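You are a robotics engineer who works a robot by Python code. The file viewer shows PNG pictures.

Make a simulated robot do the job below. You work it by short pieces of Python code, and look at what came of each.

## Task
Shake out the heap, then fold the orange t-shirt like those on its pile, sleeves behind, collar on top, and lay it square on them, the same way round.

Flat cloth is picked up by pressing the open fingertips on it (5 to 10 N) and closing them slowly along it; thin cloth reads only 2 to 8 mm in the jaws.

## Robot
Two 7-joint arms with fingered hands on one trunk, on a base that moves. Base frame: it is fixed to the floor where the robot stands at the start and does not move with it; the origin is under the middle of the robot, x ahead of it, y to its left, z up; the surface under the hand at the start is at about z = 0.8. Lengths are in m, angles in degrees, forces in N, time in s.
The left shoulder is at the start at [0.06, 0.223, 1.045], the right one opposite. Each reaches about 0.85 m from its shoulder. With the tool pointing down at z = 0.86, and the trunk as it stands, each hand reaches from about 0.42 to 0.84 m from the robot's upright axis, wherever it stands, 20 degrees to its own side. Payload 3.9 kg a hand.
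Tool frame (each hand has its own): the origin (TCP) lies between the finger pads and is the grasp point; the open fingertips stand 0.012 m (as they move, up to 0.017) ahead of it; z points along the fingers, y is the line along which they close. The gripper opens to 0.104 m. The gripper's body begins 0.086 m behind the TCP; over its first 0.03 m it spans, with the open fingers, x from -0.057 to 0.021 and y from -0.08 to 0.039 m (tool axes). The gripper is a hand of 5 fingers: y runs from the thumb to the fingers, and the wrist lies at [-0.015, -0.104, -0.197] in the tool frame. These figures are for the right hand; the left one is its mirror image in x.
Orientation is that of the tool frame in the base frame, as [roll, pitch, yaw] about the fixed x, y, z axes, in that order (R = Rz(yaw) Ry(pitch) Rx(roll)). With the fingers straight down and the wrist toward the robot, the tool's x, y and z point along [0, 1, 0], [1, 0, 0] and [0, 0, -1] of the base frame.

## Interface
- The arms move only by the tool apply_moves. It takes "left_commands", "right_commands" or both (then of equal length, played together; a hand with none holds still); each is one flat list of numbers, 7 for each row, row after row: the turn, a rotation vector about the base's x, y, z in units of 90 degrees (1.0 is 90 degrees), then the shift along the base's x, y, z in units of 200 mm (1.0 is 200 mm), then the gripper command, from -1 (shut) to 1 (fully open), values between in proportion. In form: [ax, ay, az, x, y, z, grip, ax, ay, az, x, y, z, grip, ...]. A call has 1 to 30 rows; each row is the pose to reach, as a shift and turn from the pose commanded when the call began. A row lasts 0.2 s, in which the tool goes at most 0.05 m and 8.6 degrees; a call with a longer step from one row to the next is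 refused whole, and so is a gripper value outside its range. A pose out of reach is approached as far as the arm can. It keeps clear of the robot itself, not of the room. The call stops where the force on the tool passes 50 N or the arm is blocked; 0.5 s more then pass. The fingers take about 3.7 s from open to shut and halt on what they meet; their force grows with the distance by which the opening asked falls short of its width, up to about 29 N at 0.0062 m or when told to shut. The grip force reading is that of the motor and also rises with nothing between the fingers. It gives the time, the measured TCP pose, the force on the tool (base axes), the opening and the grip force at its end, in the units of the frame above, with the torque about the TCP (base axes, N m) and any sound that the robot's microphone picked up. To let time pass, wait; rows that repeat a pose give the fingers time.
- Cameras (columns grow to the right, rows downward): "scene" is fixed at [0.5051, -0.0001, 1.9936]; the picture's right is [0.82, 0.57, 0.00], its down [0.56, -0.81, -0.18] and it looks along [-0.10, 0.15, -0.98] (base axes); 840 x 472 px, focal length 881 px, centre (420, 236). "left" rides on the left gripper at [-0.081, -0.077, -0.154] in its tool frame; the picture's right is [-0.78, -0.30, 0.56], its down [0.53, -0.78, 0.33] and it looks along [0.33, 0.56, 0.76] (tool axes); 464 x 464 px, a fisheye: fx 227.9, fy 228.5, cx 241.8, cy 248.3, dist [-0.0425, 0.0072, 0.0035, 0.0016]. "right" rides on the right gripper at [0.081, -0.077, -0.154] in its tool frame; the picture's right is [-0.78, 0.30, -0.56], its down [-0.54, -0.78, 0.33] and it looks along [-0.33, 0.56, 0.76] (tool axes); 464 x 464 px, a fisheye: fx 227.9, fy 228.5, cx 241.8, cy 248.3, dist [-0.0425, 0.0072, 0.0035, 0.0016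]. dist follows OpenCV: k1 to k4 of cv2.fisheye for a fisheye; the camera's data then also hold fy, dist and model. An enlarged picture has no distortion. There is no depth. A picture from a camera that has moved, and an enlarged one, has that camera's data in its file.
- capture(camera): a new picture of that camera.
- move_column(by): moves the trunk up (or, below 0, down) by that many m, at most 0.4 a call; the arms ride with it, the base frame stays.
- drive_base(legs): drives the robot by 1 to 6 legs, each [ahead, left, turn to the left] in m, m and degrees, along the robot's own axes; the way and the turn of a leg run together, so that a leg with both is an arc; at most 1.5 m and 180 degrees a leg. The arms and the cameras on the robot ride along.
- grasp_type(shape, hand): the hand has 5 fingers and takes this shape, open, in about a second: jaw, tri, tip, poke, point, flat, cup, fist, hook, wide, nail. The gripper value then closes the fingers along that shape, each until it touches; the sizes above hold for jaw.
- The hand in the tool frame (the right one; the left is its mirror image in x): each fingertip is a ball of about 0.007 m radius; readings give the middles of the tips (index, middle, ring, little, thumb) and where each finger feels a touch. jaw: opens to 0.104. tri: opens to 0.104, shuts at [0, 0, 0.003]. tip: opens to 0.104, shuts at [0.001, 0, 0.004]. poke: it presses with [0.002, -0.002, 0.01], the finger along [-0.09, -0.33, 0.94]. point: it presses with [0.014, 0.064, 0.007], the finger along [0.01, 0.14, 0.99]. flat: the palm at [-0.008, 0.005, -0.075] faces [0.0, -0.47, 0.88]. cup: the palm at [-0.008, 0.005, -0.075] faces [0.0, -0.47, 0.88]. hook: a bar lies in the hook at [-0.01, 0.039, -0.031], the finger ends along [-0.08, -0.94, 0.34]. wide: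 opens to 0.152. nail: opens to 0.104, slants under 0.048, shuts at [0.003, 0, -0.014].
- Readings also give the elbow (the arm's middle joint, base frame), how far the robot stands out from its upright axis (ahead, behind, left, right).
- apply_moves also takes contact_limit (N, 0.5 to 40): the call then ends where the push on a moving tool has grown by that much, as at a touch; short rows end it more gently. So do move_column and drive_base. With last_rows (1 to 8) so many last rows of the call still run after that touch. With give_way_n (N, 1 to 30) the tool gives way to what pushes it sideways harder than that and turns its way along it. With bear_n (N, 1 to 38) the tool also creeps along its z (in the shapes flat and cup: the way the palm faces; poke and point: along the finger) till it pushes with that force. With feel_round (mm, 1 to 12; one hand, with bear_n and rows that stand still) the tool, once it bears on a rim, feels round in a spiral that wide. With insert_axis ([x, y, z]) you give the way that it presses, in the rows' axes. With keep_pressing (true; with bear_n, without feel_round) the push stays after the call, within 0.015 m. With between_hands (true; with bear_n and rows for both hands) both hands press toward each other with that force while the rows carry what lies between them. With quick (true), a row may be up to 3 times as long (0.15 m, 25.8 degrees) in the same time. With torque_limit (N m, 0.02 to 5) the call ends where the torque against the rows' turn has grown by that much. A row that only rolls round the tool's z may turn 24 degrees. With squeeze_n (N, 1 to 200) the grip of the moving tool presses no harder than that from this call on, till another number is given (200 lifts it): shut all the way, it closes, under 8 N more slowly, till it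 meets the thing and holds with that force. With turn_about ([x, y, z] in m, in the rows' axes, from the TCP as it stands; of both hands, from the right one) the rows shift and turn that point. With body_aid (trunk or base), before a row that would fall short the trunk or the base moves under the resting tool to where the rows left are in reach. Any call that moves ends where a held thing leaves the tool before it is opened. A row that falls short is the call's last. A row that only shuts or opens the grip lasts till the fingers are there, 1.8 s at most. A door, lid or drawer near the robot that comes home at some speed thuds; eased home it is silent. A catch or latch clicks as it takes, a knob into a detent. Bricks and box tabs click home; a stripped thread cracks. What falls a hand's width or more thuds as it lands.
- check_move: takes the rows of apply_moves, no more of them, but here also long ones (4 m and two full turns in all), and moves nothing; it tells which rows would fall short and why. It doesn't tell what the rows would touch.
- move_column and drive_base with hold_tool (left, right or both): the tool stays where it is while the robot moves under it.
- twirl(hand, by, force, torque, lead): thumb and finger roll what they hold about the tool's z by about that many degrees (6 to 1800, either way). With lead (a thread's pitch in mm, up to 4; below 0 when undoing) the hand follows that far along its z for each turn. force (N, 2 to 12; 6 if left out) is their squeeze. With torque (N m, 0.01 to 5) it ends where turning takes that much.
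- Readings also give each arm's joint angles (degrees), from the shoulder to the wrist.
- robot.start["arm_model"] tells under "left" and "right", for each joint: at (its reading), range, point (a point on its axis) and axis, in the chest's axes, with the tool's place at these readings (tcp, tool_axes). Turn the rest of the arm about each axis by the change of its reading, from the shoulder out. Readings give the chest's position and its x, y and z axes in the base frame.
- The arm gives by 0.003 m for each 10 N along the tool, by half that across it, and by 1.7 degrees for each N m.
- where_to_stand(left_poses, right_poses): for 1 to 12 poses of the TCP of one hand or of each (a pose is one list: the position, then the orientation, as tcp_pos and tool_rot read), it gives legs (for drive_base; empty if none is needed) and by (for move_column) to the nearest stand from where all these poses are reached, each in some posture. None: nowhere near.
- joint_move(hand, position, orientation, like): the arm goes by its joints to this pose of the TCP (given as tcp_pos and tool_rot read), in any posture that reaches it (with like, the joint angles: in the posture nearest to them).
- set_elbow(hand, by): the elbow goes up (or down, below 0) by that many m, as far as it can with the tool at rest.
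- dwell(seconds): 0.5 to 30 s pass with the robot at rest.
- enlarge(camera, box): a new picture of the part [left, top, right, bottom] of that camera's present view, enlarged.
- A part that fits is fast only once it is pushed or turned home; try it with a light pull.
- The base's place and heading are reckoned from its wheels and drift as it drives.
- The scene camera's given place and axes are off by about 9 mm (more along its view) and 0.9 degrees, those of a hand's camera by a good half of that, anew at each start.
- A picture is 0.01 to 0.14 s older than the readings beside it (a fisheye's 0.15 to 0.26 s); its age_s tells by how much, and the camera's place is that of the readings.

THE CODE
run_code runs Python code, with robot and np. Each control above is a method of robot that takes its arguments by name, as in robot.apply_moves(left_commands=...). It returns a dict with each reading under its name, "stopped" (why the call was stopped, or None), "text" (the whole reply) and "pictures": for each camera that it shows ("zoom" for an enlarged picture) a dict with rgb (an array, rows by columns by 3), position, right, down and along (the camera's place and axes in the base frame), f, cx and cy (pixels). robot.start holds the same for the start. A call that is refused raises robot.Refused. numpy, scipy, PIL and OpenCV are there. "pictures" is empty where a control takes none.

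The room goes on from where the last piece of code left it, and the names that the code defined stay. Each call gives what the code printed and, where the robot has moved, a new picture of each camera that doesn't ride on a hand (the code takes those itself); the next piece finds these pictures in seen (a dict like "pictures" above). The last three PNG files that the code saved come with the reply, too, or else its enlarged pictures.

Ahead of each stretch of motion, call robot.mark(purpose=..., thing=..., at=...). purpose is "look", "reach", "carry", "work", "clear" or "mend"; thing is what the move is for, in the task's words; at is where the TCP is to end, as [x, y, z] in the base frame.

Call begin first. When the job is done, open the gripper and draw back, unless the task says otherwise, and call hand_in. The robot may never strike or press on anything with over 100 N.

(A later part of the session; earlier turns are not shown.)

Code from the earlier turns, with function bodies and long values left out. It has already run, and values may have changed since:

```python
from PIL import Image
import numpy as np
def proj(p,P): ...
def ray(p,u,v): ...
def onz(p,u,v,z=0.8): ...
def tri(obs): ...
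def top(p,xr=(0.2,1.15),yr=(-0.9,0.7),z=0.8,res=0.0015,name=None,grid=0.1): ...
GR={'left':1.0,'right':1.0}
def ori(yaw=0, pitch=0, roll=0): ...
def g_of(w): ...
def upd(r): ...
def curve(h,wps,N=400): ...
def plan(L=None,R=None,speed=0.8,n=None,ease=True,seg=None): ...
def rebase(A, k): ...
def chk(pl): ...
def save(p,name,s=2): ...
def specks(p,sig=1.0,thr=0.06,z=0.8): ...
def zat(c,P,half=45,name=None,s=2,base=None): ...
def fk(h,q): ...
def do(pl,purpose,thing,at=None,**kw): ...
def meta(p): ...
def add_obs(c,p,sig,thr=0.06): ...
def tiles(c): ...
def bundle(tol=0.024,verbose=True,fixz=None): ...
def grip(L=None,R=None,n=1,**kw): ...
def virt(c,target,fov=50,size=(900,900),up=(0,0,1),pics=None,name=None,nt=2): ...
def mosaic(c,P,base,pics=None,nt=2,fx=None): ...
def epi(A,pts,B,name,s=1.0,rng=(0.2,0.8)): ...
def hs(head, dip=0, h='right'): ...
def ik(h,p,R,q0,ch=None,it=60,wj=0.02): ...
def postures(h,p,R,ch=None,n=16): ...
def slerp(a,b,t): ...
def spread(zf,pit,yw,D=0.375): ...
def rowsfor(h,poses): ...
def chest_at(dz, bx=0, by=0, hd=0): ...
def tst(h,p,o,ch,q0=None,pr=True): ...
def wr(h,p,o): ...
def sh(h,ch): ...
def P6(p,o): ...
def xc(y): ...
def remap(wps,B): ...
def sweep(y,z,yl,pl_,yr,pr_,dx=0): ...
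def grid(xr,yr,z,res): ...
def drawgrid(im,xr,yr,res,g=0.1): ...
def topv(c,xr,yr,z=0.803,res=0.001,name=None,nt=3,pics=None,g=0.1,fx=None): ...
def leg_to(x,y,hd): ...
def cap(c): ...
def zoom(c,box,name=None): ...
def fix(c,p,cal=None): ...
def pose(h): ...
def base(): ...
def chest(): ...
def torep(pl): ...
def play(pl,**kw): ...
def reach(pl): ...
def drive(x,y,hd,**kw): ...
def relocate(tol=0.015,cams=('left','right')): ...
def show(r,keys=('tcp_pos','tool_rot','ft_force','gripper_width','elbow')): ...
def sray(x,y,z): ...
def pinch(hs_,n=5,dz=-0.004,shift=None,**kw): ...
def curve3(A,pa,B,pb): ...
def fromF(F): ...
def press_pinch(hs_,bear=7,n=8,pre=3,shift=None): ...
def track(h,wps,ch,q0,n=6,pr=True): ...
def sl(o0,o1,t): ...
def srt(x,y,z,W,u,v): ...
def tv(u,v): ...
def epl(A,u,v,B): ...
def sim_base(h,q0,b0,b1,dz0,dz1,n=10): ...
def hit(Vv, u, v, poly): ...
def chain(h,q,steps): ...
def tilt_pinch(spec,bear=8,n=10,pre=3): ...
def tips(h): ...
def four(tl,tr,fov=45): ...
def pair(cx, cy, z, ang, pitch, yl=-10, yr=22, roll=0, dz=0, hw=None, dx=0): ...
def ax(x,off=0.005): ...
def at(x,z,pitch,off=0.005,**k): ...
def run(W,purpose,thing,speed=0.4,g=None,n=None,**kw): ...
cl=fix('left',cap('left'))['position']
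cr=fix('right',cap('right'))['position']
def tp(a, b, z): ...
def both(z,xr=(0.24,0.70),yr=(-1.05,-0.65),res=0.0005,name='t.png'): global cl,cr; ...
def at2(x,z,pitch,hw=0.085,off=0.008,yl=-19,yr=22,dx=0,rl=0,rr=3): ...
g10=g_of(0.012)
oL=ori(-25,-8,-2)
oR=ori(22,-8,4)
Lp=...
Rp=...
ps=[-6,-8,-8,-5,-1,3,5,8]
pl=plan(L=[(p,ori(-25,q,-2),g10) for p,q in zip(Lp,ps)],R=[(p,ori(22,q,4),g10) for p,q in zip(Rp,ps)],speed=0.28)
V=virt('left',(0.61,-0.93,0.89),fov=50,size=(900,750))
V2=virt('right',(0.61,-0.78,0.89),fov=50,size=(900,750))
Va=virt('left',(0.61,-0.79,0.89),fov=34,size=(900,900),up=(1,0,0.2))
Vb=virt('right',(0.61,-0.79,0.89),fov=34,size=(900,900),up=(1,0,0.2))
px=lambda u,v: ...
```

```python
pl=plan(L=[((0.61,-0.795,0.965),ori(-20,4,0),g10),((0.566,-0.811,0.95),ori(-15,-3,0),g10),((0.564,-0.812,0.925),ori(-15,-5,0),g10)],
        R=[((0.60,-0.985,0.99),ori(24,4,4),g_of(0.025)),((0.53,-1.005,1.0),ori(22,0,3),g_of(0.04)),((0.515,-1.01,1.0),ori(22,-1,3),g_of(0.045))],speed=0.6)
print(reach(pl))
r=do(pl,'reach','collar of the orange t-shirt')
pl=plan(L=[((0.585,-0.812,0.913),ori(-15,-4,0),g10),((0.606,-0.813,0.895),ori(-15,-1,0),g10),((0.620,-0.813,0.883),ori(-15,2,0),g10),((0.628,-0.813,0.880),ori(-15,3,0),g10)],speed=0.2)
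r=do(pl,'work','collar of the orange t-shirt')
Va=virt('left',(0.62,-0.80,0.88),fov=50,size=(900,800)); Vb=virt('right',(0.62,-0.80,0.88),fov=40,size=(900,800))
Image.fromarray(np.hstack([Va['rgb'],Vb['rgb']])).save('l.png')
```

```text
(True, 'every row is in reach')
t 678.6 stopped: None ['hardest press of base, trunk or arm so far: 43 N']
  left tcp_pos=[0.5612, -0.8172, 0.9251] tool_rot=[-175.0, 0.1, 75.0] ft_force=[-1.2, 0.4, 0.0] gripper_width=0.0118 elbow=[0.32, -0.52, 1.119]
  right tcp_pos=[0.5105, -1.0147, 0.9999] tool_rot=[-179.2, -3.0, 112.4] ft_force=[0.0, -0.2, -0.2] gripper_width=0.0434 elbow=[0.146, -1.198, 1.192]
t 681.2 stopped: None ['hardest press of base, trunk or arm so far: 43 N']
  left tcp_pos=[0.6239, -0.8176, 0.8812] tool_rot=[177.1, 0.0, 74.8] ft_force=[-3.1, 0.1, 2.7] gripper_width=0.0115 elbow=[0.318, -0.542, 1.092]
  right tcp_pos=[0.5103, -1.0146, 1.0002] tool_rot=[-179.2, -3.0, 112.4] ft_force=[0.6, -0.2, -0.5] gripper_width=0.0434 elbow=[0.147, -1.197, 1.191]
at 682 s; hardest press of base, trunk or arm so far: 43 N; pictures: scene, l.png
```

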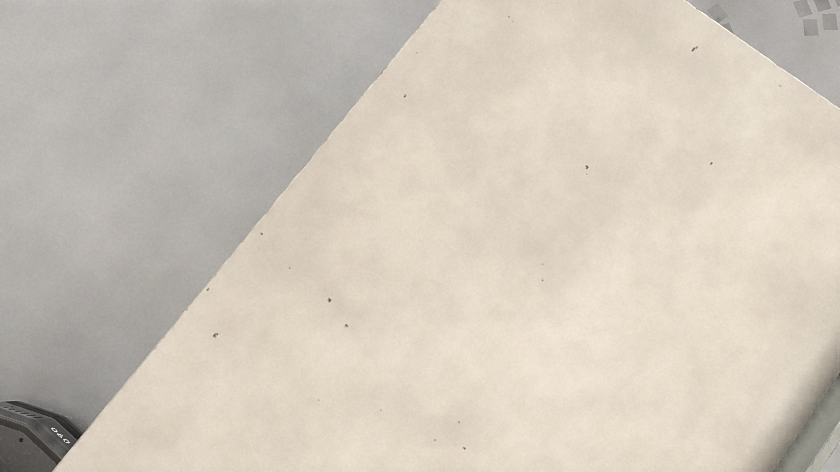

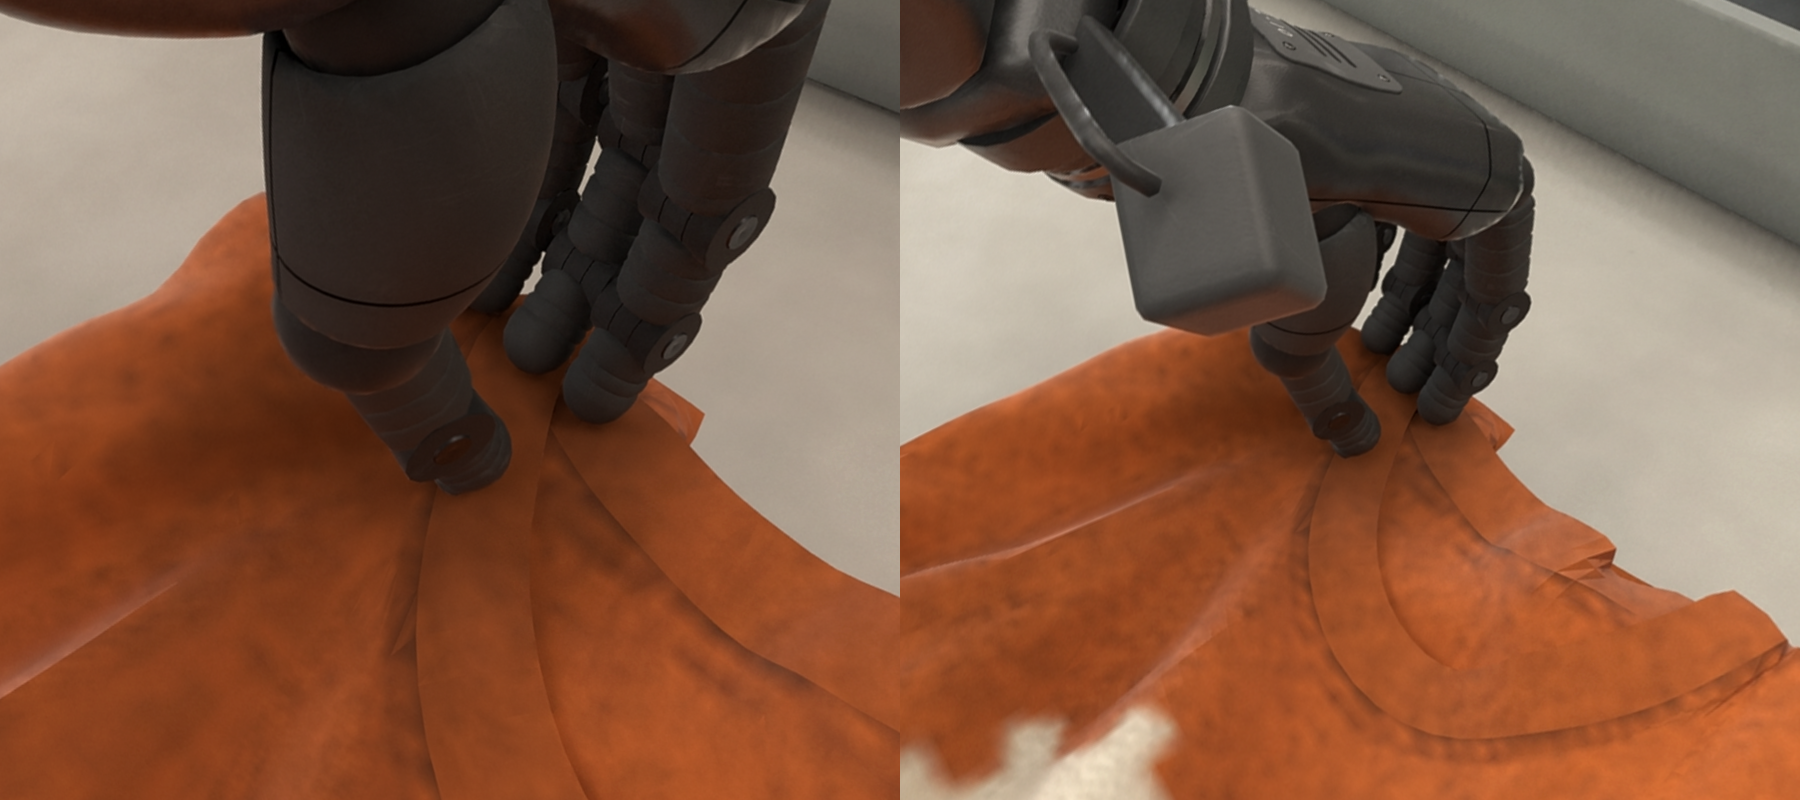

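```python
print(pose('left'),pose('right'),GR)
```

```text
(array([ 0.62699768, -0.81314906,  0.8812    ]), Rotation.from_matrix(array([[ 0.26065105,  0.9641967 ,  0.0488441 ],
                            [ 0.96543308, -0.26031725, -0.0131871 ],
                            [ 0.        ,  0.05059294, -0.99871936]]))) (array([ 0.51371176, -1.01032984,  1.0002    ]), Rotation.from_matrix(array([[-0.38201893,  0.92356801, -0.032919  ],
                            [ 0.92267138,  0.38318105,  0.04300931],
                            [ 0.05233596, -0.01394305, -0.99853219]]))) {'left': -0.7692307692307692, 'right': -0.13461538461538458}
at 682 s; hardest press of base, trunk or arm so far: 43 N; pictures: none, as the robot has not moved
```

```python
p,r=pose('left')
pl=plan(L=[(p+[0,0,0.035],r,GR['left']),(p+[-0.015,0.01,0.08],r,-0.5),(np.array([0.50,-0.72,1.0]),ori(-22,-1,-3),0.3)],speed=0.6)
print(reach(pl)[0],len(pl['left']))
r_=do(pl,'clear','orange t-shirt on its pile',at=[0.50,-0.72,1.0])
both(0.89,xr=(0.28,0.74))
```

```text
True 12
t 687.2 stopped: None ['hardest press of base, trunk or arm so far: 43 N']
  left tcp_pos=[0.4979, -0.7233, 0.9987] tool_rot=[-179.2, 2.9, 68.0] ft_force=[-1.2, 0.3, 0.1] gripper_width=0.0673 elbow=[0.296, -0.385, 1.147]
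  right tcp_pos=[0.5108, -1.0144, 0.9999] tool_rot=[-179.2, -3.0, 112.4] ft_force=[0.3, -0.3, -0.5] gripper_width=0.0434 elbow=[0.147, -1.197, 1.191]
at 687 s; hardest press of base, trunk or arm so far: 43 N; pictures: scene, l.png, r.png, t.png
```

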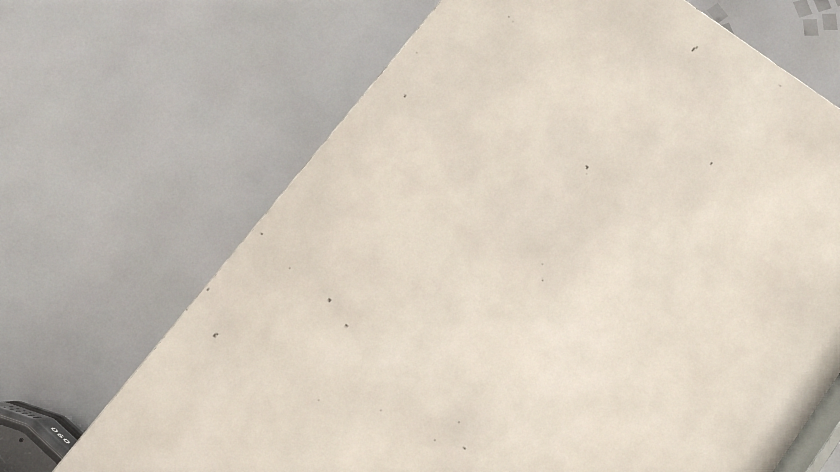

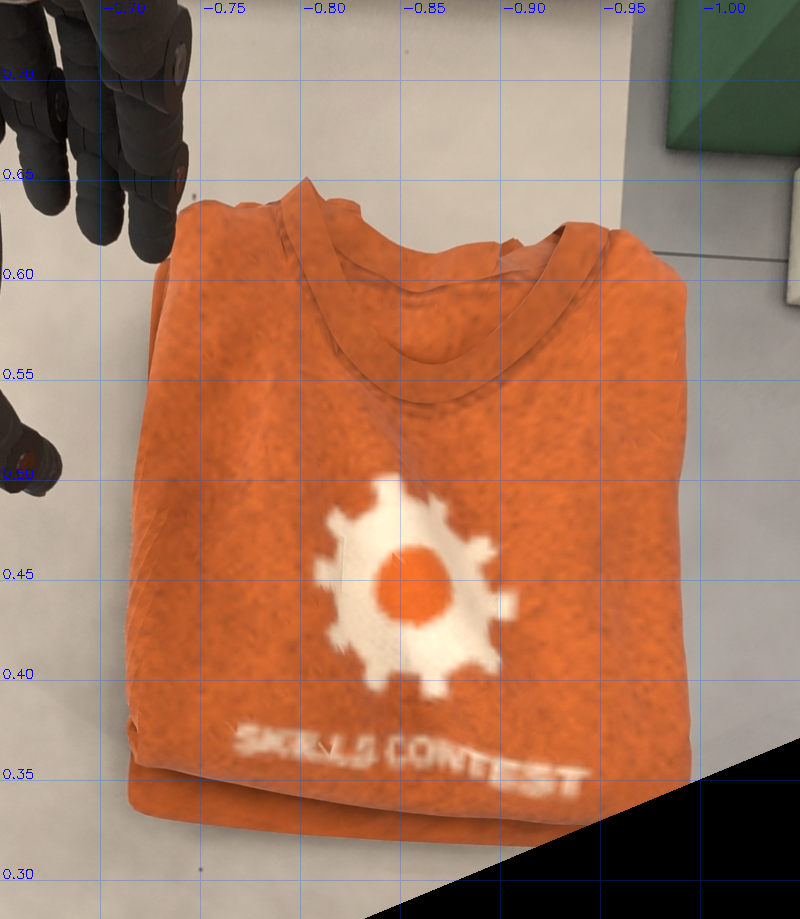

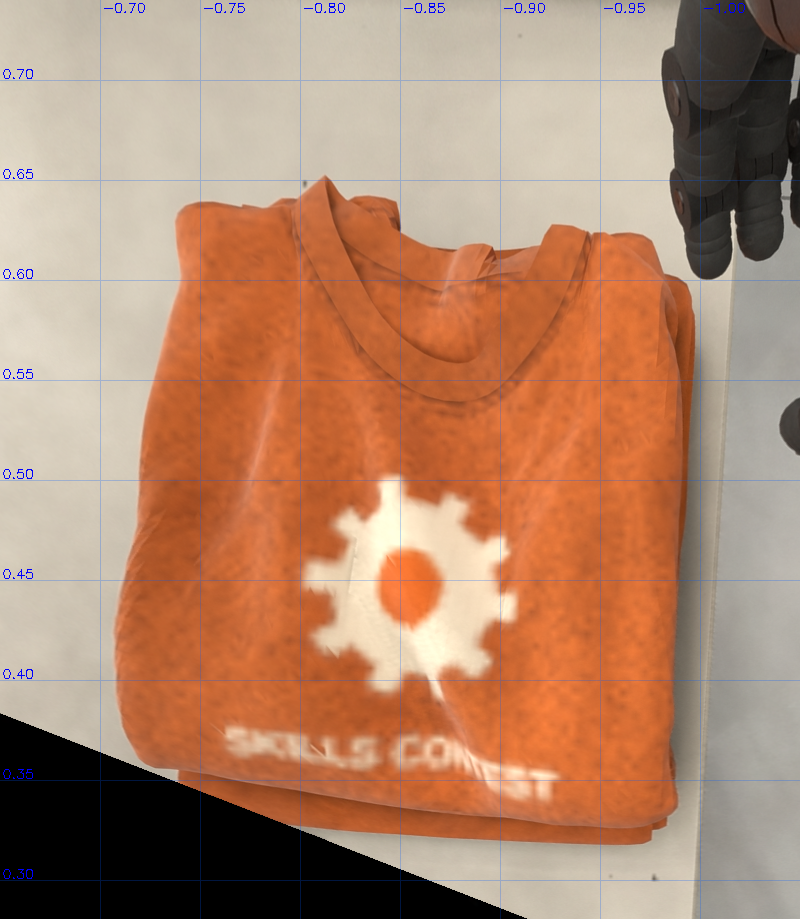

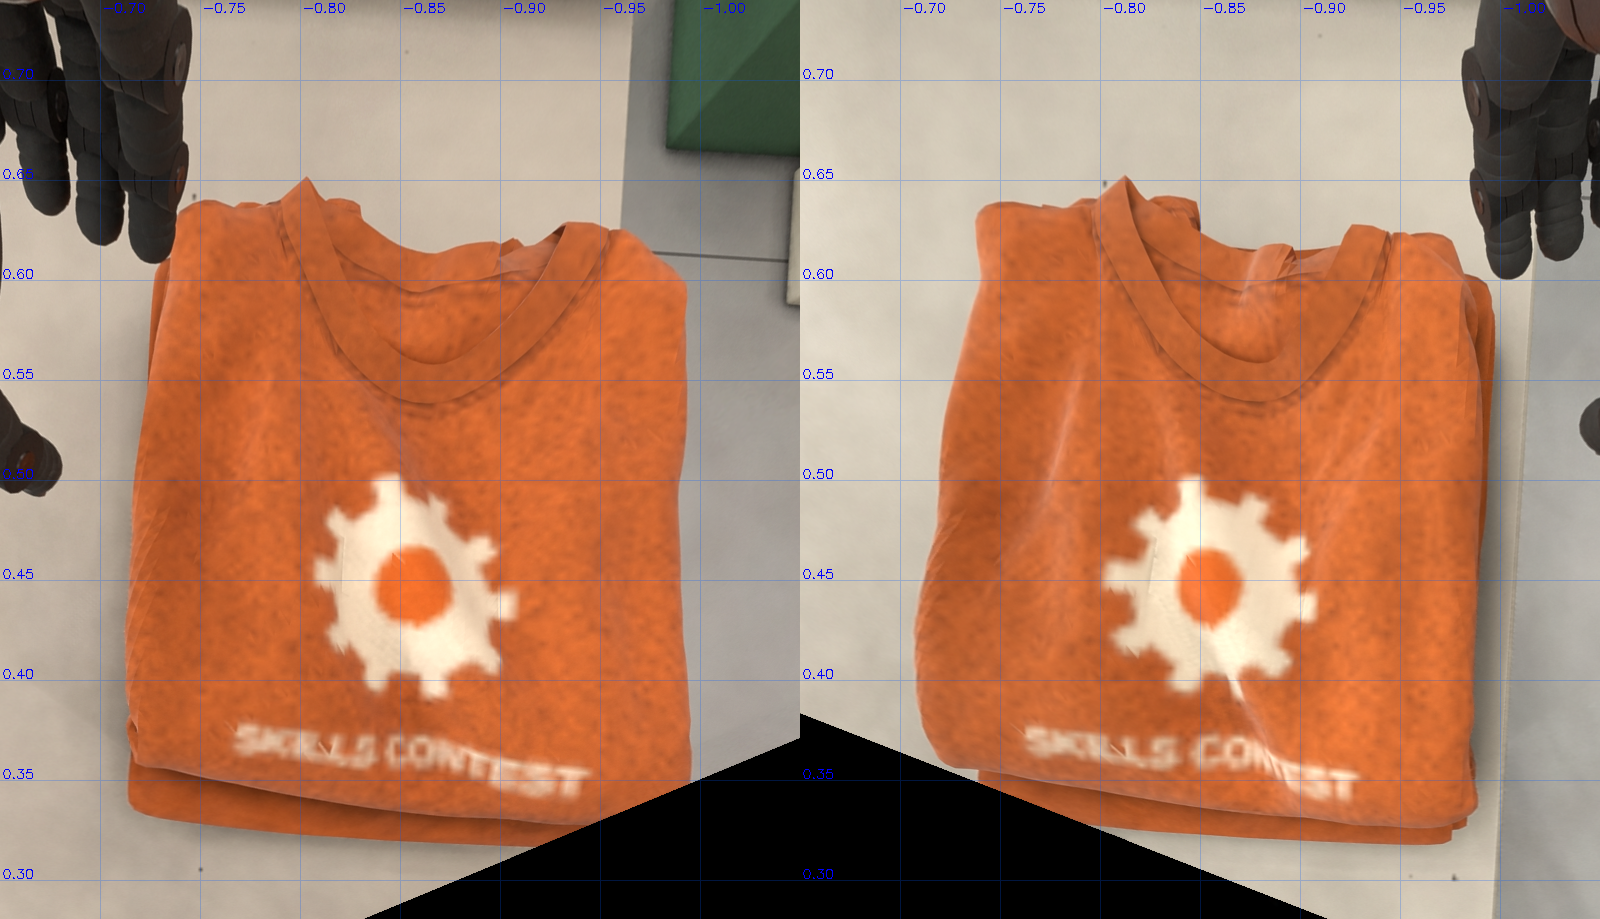

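```python
a=cap('left'); b=cap('right')
Image.fromarray(np.hstack([a['rgb'],b['rgb']])).resize((1856,928),Image.LANCZOS).save('raw.png')
both(0.845,xr=(0.26,0.74),name='t2.png')
Image.open('raw.png').save('raw.png')
print(cl,cr)
```

```text
[ 0.40877724 -0.75464219  1.14674357] [ 0.4248898  -0.97331653  1.15768664]
at 687 s; hardest press of base, trunk or arm so far: 43 N; pictures: r.png, t2.png, raw.png
```

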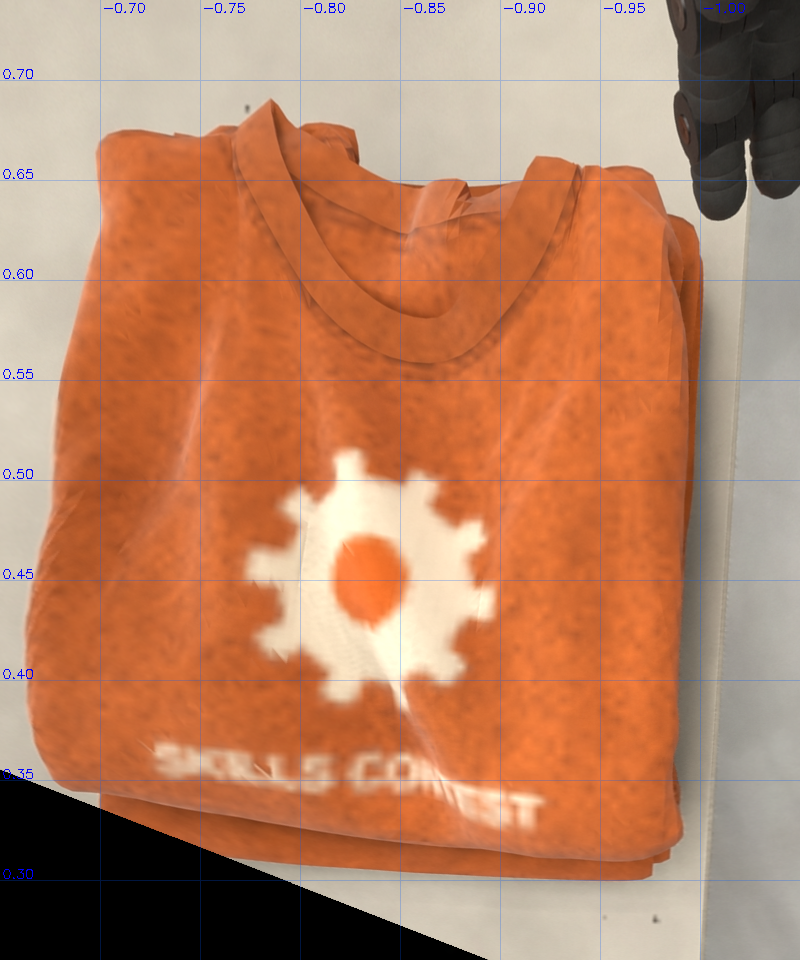

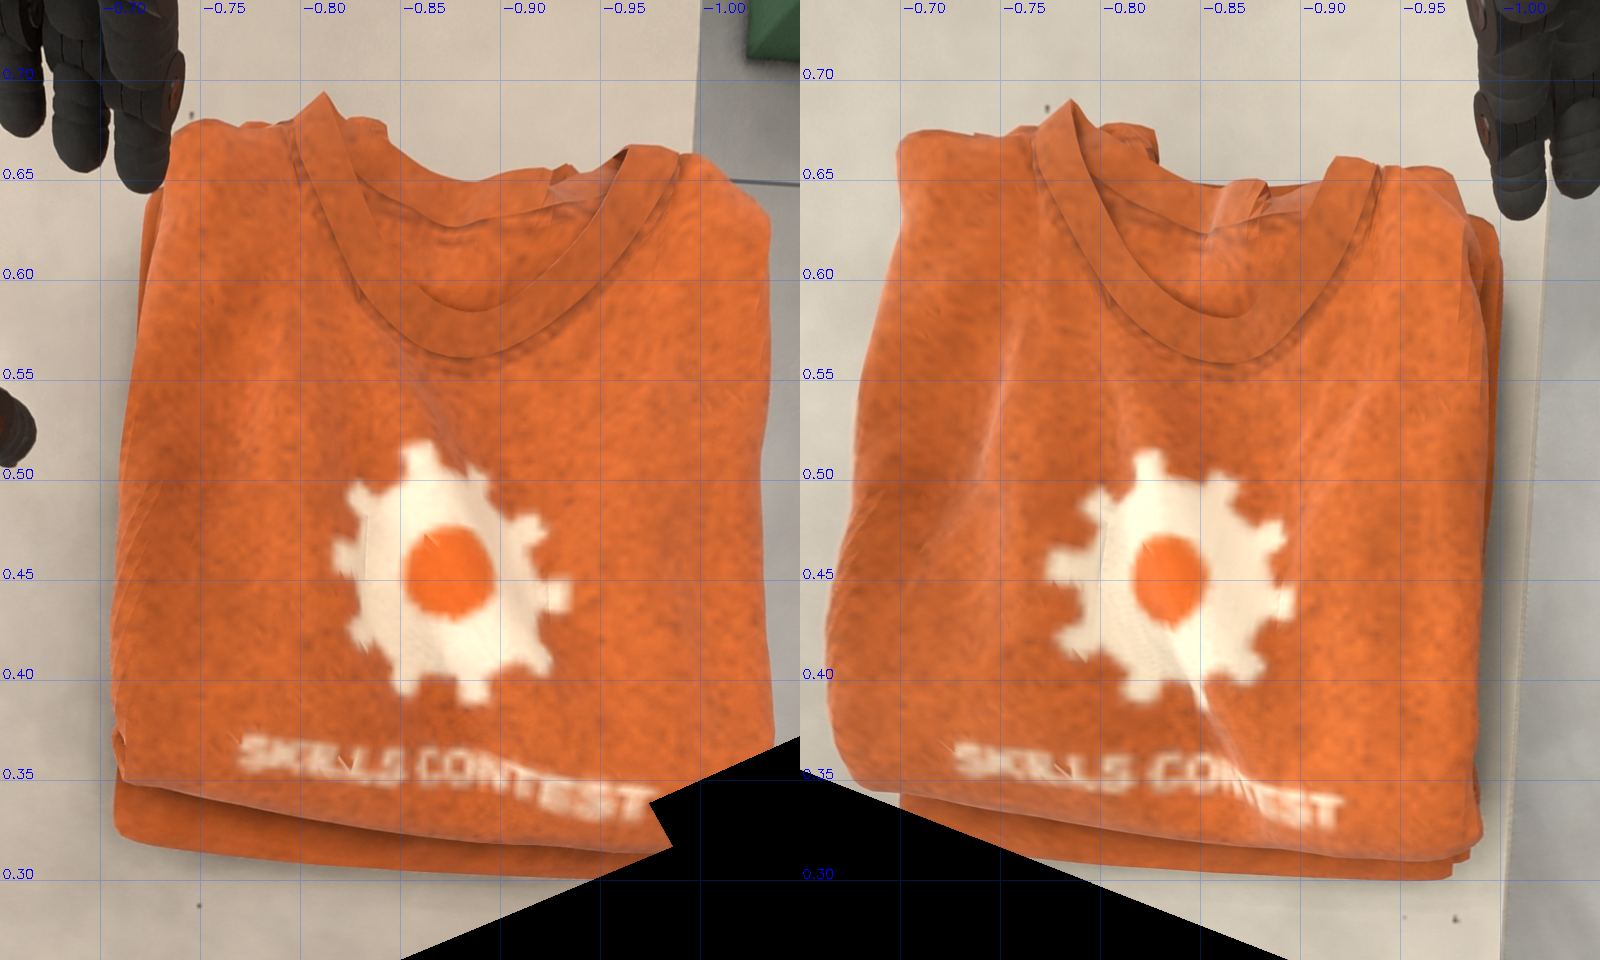

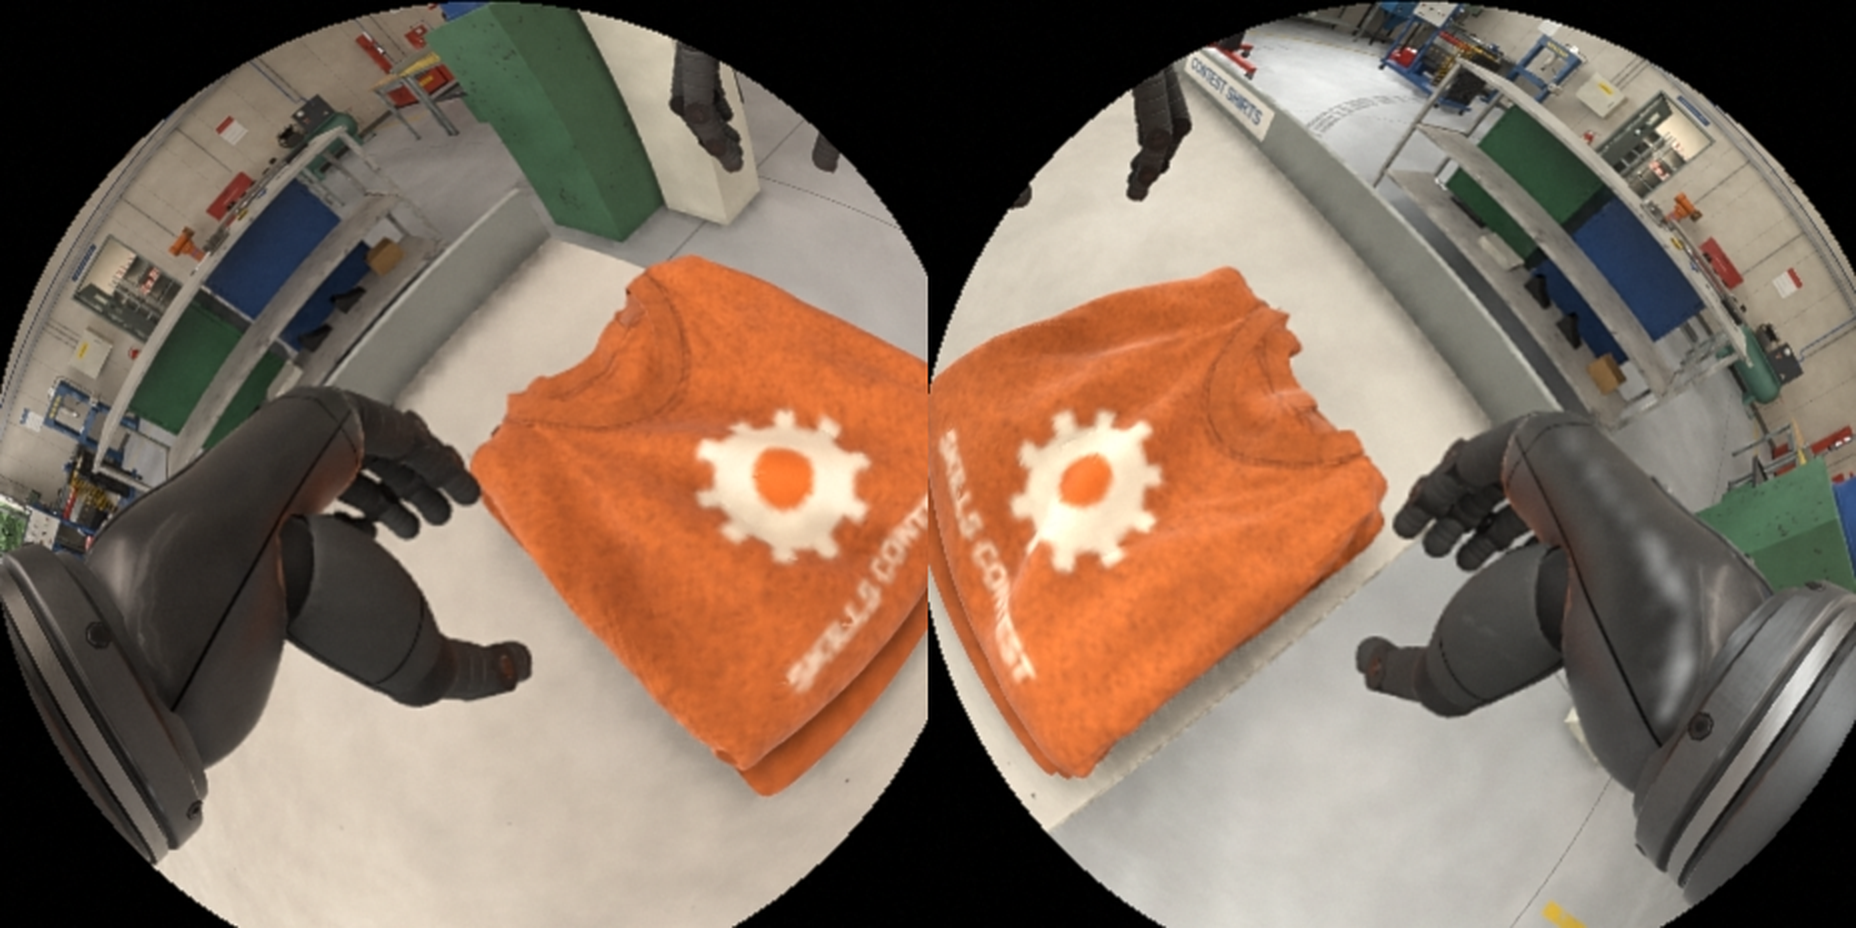

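```python
def W(u,v,x1=0.74): return (x1-v*0.0005,-0.65-u*0.0005)
pts={'gear centre':((414,586),(411,588)),'collar front outer':((425,403),(455,401)),'collar tip L':((307,178),(326,177)),'collar tip R':((568,223),(553,225)),
'shoulder L':((200,201),(192,203)),'S':((240,738),(230,740)),'T':((588,775),(557,775)),'hem L':((358,203),(396,200)),'back collar':((418,291),(415,292)),'gear top':((388,477),(392,479)),'gear left':((317,570),(306,574)),'gear right':((515,605),(515,606))}
for k,(a,b) in pts.items(): print(k,tp(W(*a),W(*b),0.89))
from scipy.ndimage import gaussian_filter as gf
xr=(0.30,0.70);yr=(-1.02,-0.68)
pL=[cap('left')];pR=[cap('right')]
zs=np.arange(0.85,0.925,0.003);S=[]
for z in zs:
    A=topv('left',xr,yr,z=z,res=0.001,pics=pL).astype(float).mean(2);B=topv('right',xr,yr,z=z,res=0.001,pics=pR).astype(float).mean(2)
    A=gf(A,1)-gf(A,5);B=gf(B,1)-gf(B,5)
    A=np.tanh(A/3);B=np.tanh(B/3)
    S.append(gf(A*B,9)/np.sqrt(gf(A*A,9)*gf(B*B,9)+1e-6))
S=np.array(S);Z=zs[S.argmax(0)];Q=S.max(0)
np.set_printoptions(linewidth=200)
print('y',np.round(yr[1]-np.arange(40,320,25)*0.001,3))
for i in range(50,380,25): print(round(xr[1]-i*0.001,3),[int(round(Z[i,j]*1000)) if Q[i,j]>0.4 else 0 for j in range(40,320,25)])
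```

```text
gear centre [ 0.4463 -0.8563  0.8919]
collar front outer [ 0.548  -0.8706  0.8708]
collar tip L [ 0.6619 -0.8058  0.8781]
collar tip R [ 0.6211 -0.928   0.8986]
shoulder L [ 0.6348 -0.7501  0.895 ]
S [ 0.3716 -0.7697  0.896 ]
T [ 0.3567 -0.9314  0.907 ]
hem L [ 0.6604 -0.8362  0.865 ]
back collar [ 0.593  -0.8582  0.8918]
gear top [ 0.5017 -0.8448  0.8877]
gear left [ 0.453  -0.8071  0.8967]
gear right [ 0.4372 -0.9075  0.89  ]
y [-0.72  -0.745 -0.77  -0.795 -0.82  -0.845 -0.87  -0.895 -0.92  -0.945 -0.97  -0.995]
0.65 [859, 919, 898, 880, 880, 871, 871, 0, 886, 0, 0, 0]
0.625 [0, 898, 907, 883, 883, 877, 880, 901, 895, 901, 0, 0]
0.6 [874, 892, 889, 883, 883, 877, 0, 925, 898, 901, 0, 889]
0.575 [0, 892, 886, 883, 877, 877, 877, 889, 889, 895, 0, 886]
0.55 [889, 889, 883, 883, 880, 877, 874, 877, 886, 892, 919, 886]
0.525 [889, 883, 883, 886, 880, 0, 874, 874, 883, 895, 922, 886]
0.5 [886, 886, 0, 892, 883, 889, 880, 877, 0, 895, 0, 883]
0.475 [889, 886, 0, 895, 883, 889, 883, 880, 0, 898, 919, 0]
0.45 [892, 892, 892, 898, 892, 889, 895, 886, 895, 898, 919, 0]
0.425 [895, 901, 898, 901, 892, 889, 898, 892, 892, 901, 0, 0]
0.4 [898, 901, 901, 901, 889, 883, 892, 901, 898, 0, 0, 0]
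0.375 [0, 0, 895, 895, 895, 886, 883, 0, 0, 0, 0, 0]
0.35 [856, 865, 877, 886, 889, 886, 880, 0, 0, 0, 0, 0]
0.325 [0, 0, 0, 0, 0, 865, 0, 0, 0, 0, 0, 0]
at 687 s; hardest press of base, trunk or arm so far: 43 N; pictures: none, as the robot has not moved
```

```python
pl_,rl=pose('left'); pr_,rr=pose('right')
pl=plan(L=[(np.array([0.42,-0.67,1.07]),ori(-20,5,-3),1.0)],R=[(np.array([0.42,-1.03,1.07]),ori(15,5,3),1.0)],n=10)
ok,t=reach(pl); print(ok,t[:400])
if ok:
    r_=do(pl,'clear','orange t-shirt on its pile',at=[0.42,-0.67,1.07])
    a=cap('left'); b=cap('right')
    both(0.885,xr=(0.26,0.74))
    Image.fromarray(np.hstack([a['rgb'],b['rgb']])).resize((1856,928),Image.LANCZOS).save('raw.png')
```

```text
True every row is in reach
t 689.7 stopped: None ['hardest press of base, trunk or arm so far: 43 N']
  left tcp_pos=[0.4168, -0.6747, 1.0703] tool_rot=[175.2, 3.2, 69.8] ft_force=[-1.4, 0.0, -0.4] gripper_width=0.1017 elbow=[0.257, -0.321, 1.178]
  right tcp_pos=[0.4166, -1.0342, 1.0699] tool_rot=[175.1, -2.8, 104.6] ft_force=[0.6, 0.2, -0.5] gripper_width=0.098 elbow=[0.053, -1.248, 1.202]
at 693 s; hardest press of base, trunk or arm so far: 43 N; pictures: scene, r.png, t.png, raw.png
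```

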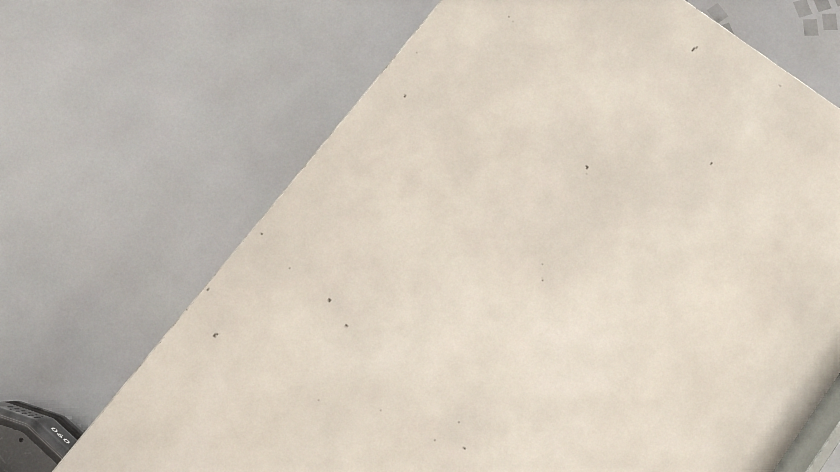

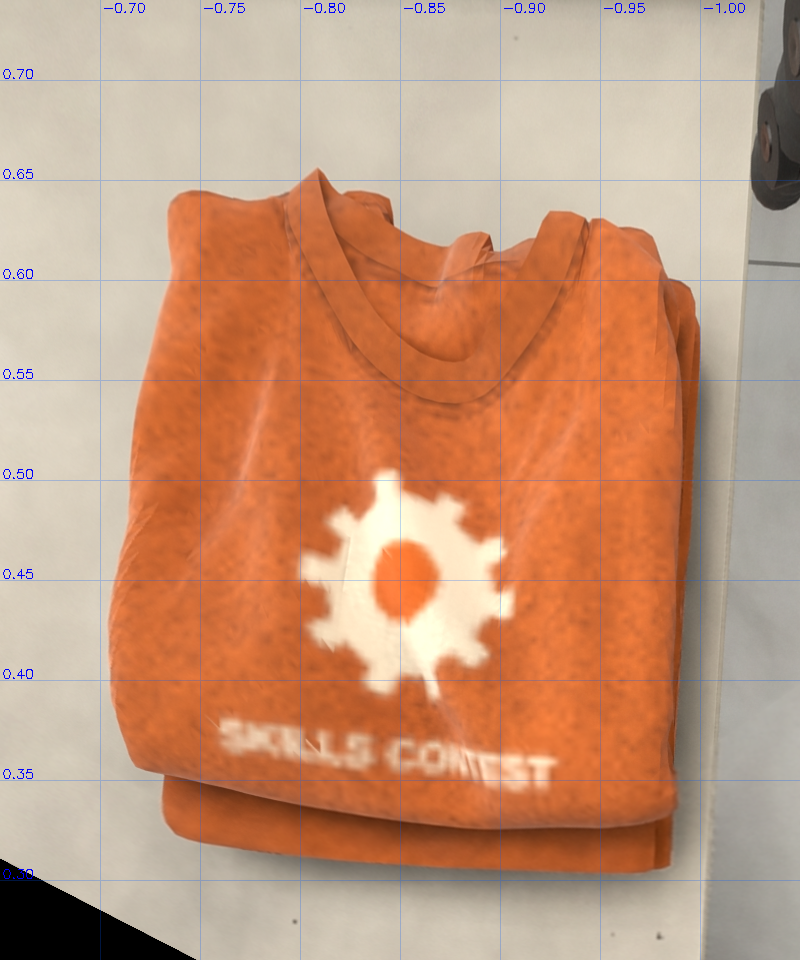

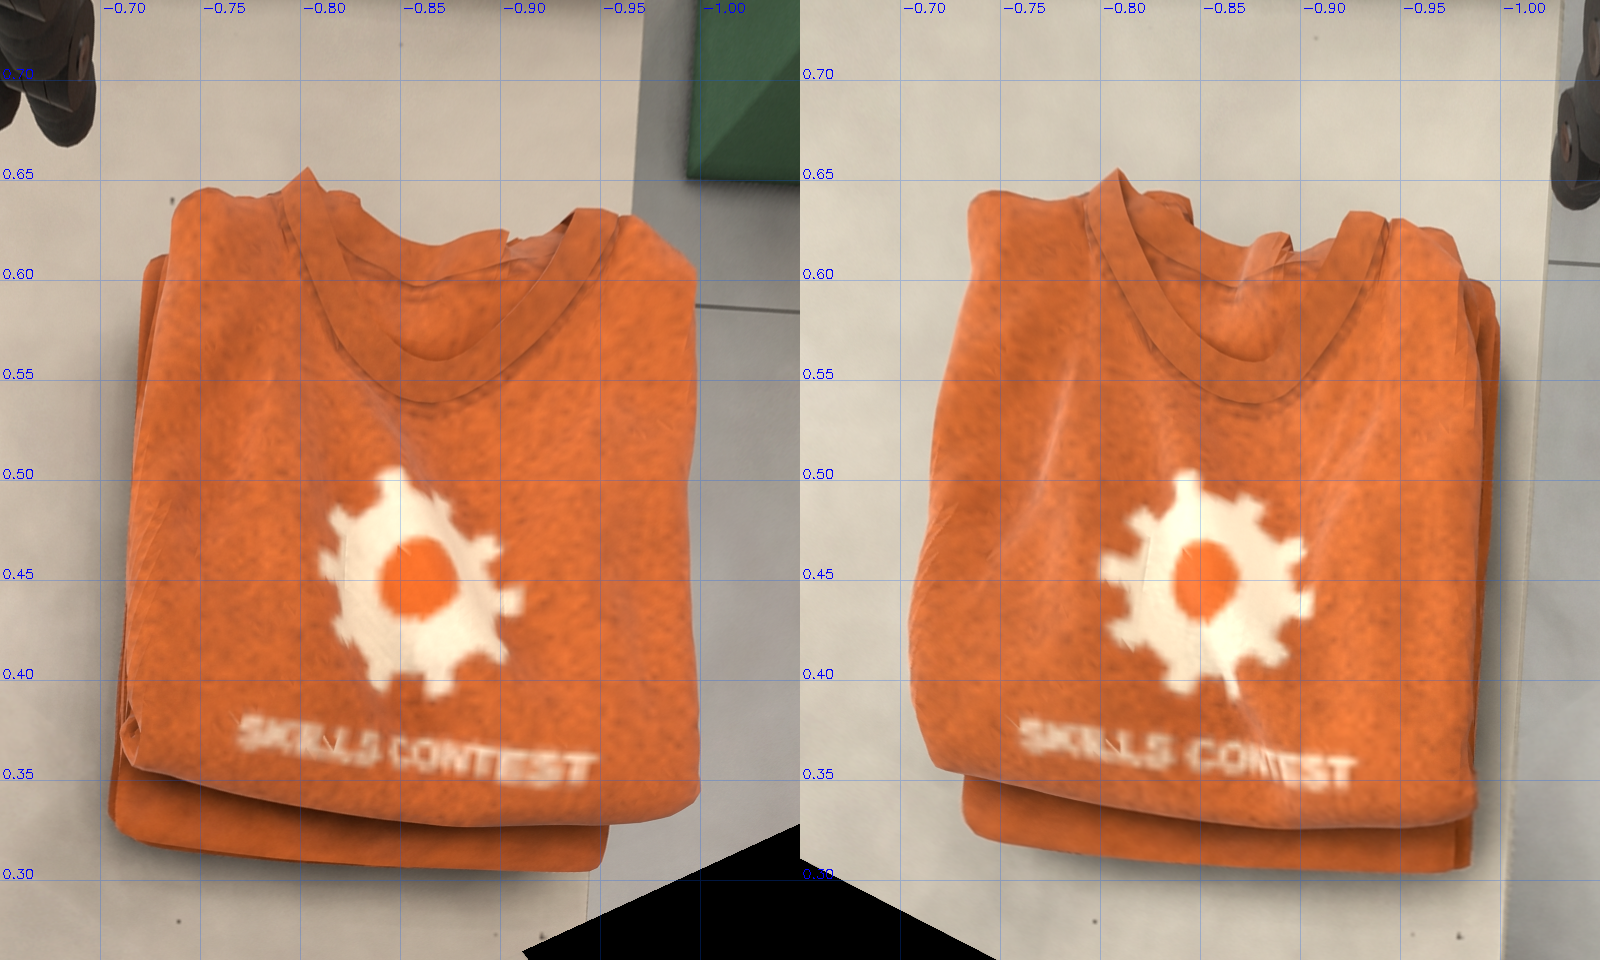

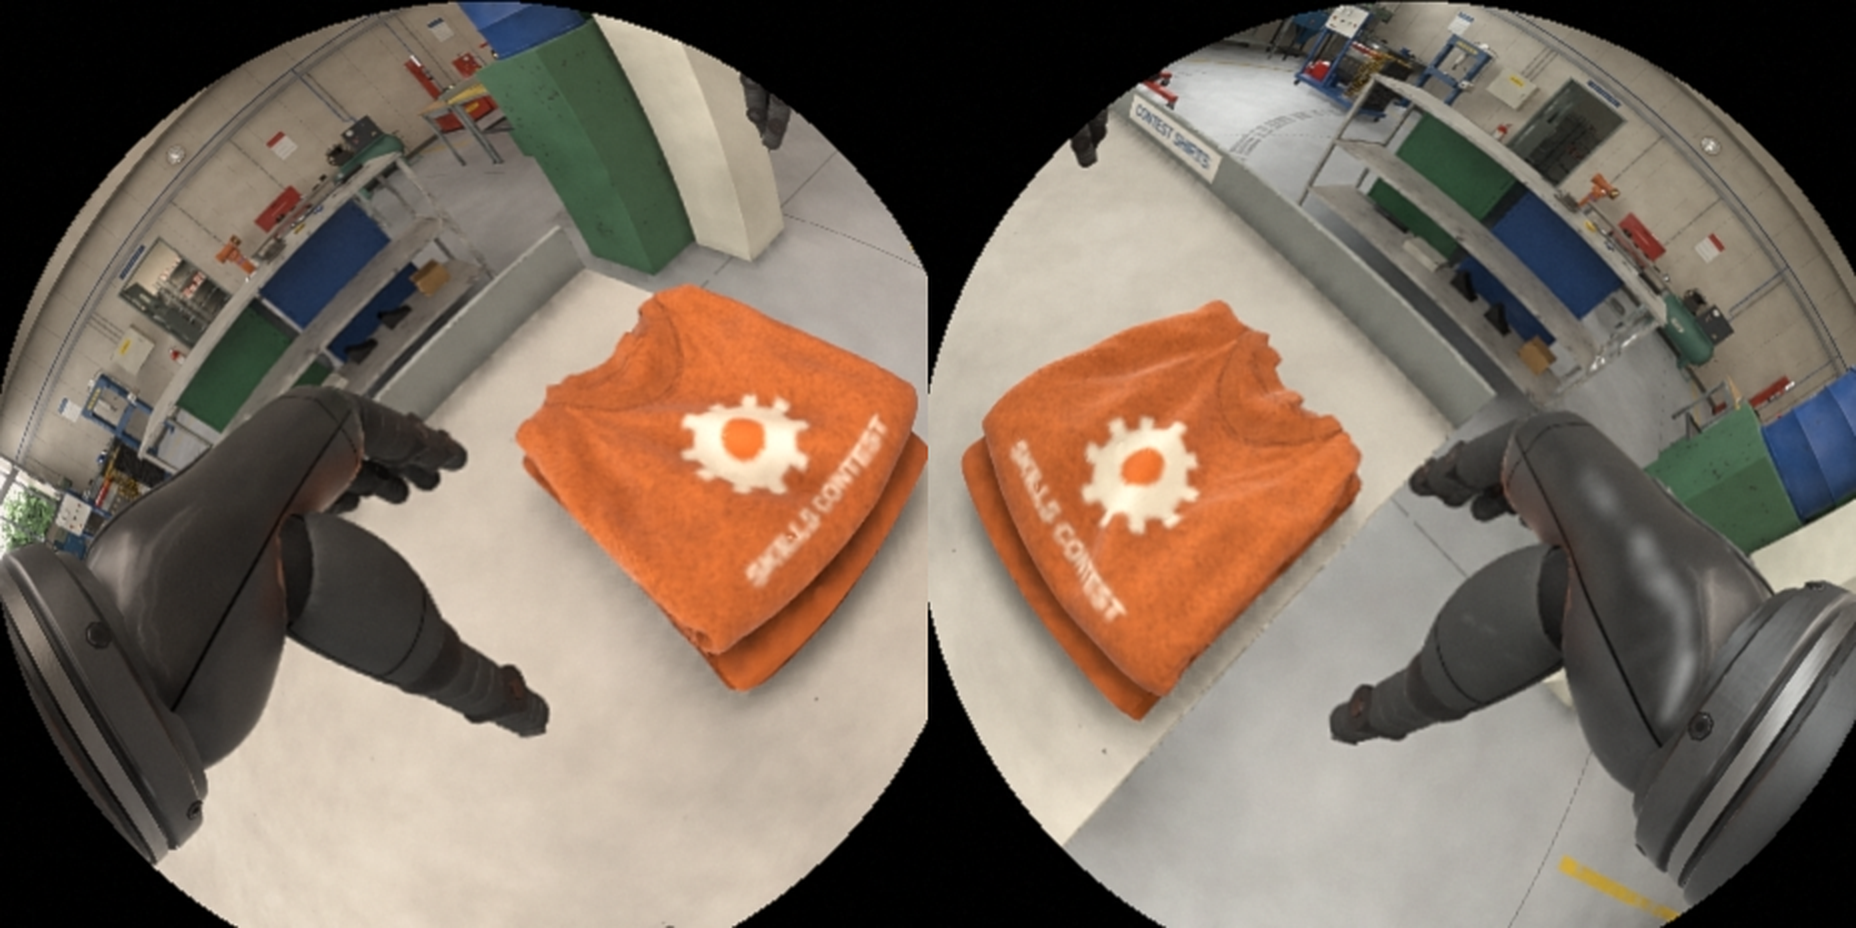

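Request:
hand_in()

```text
Handed in.
```

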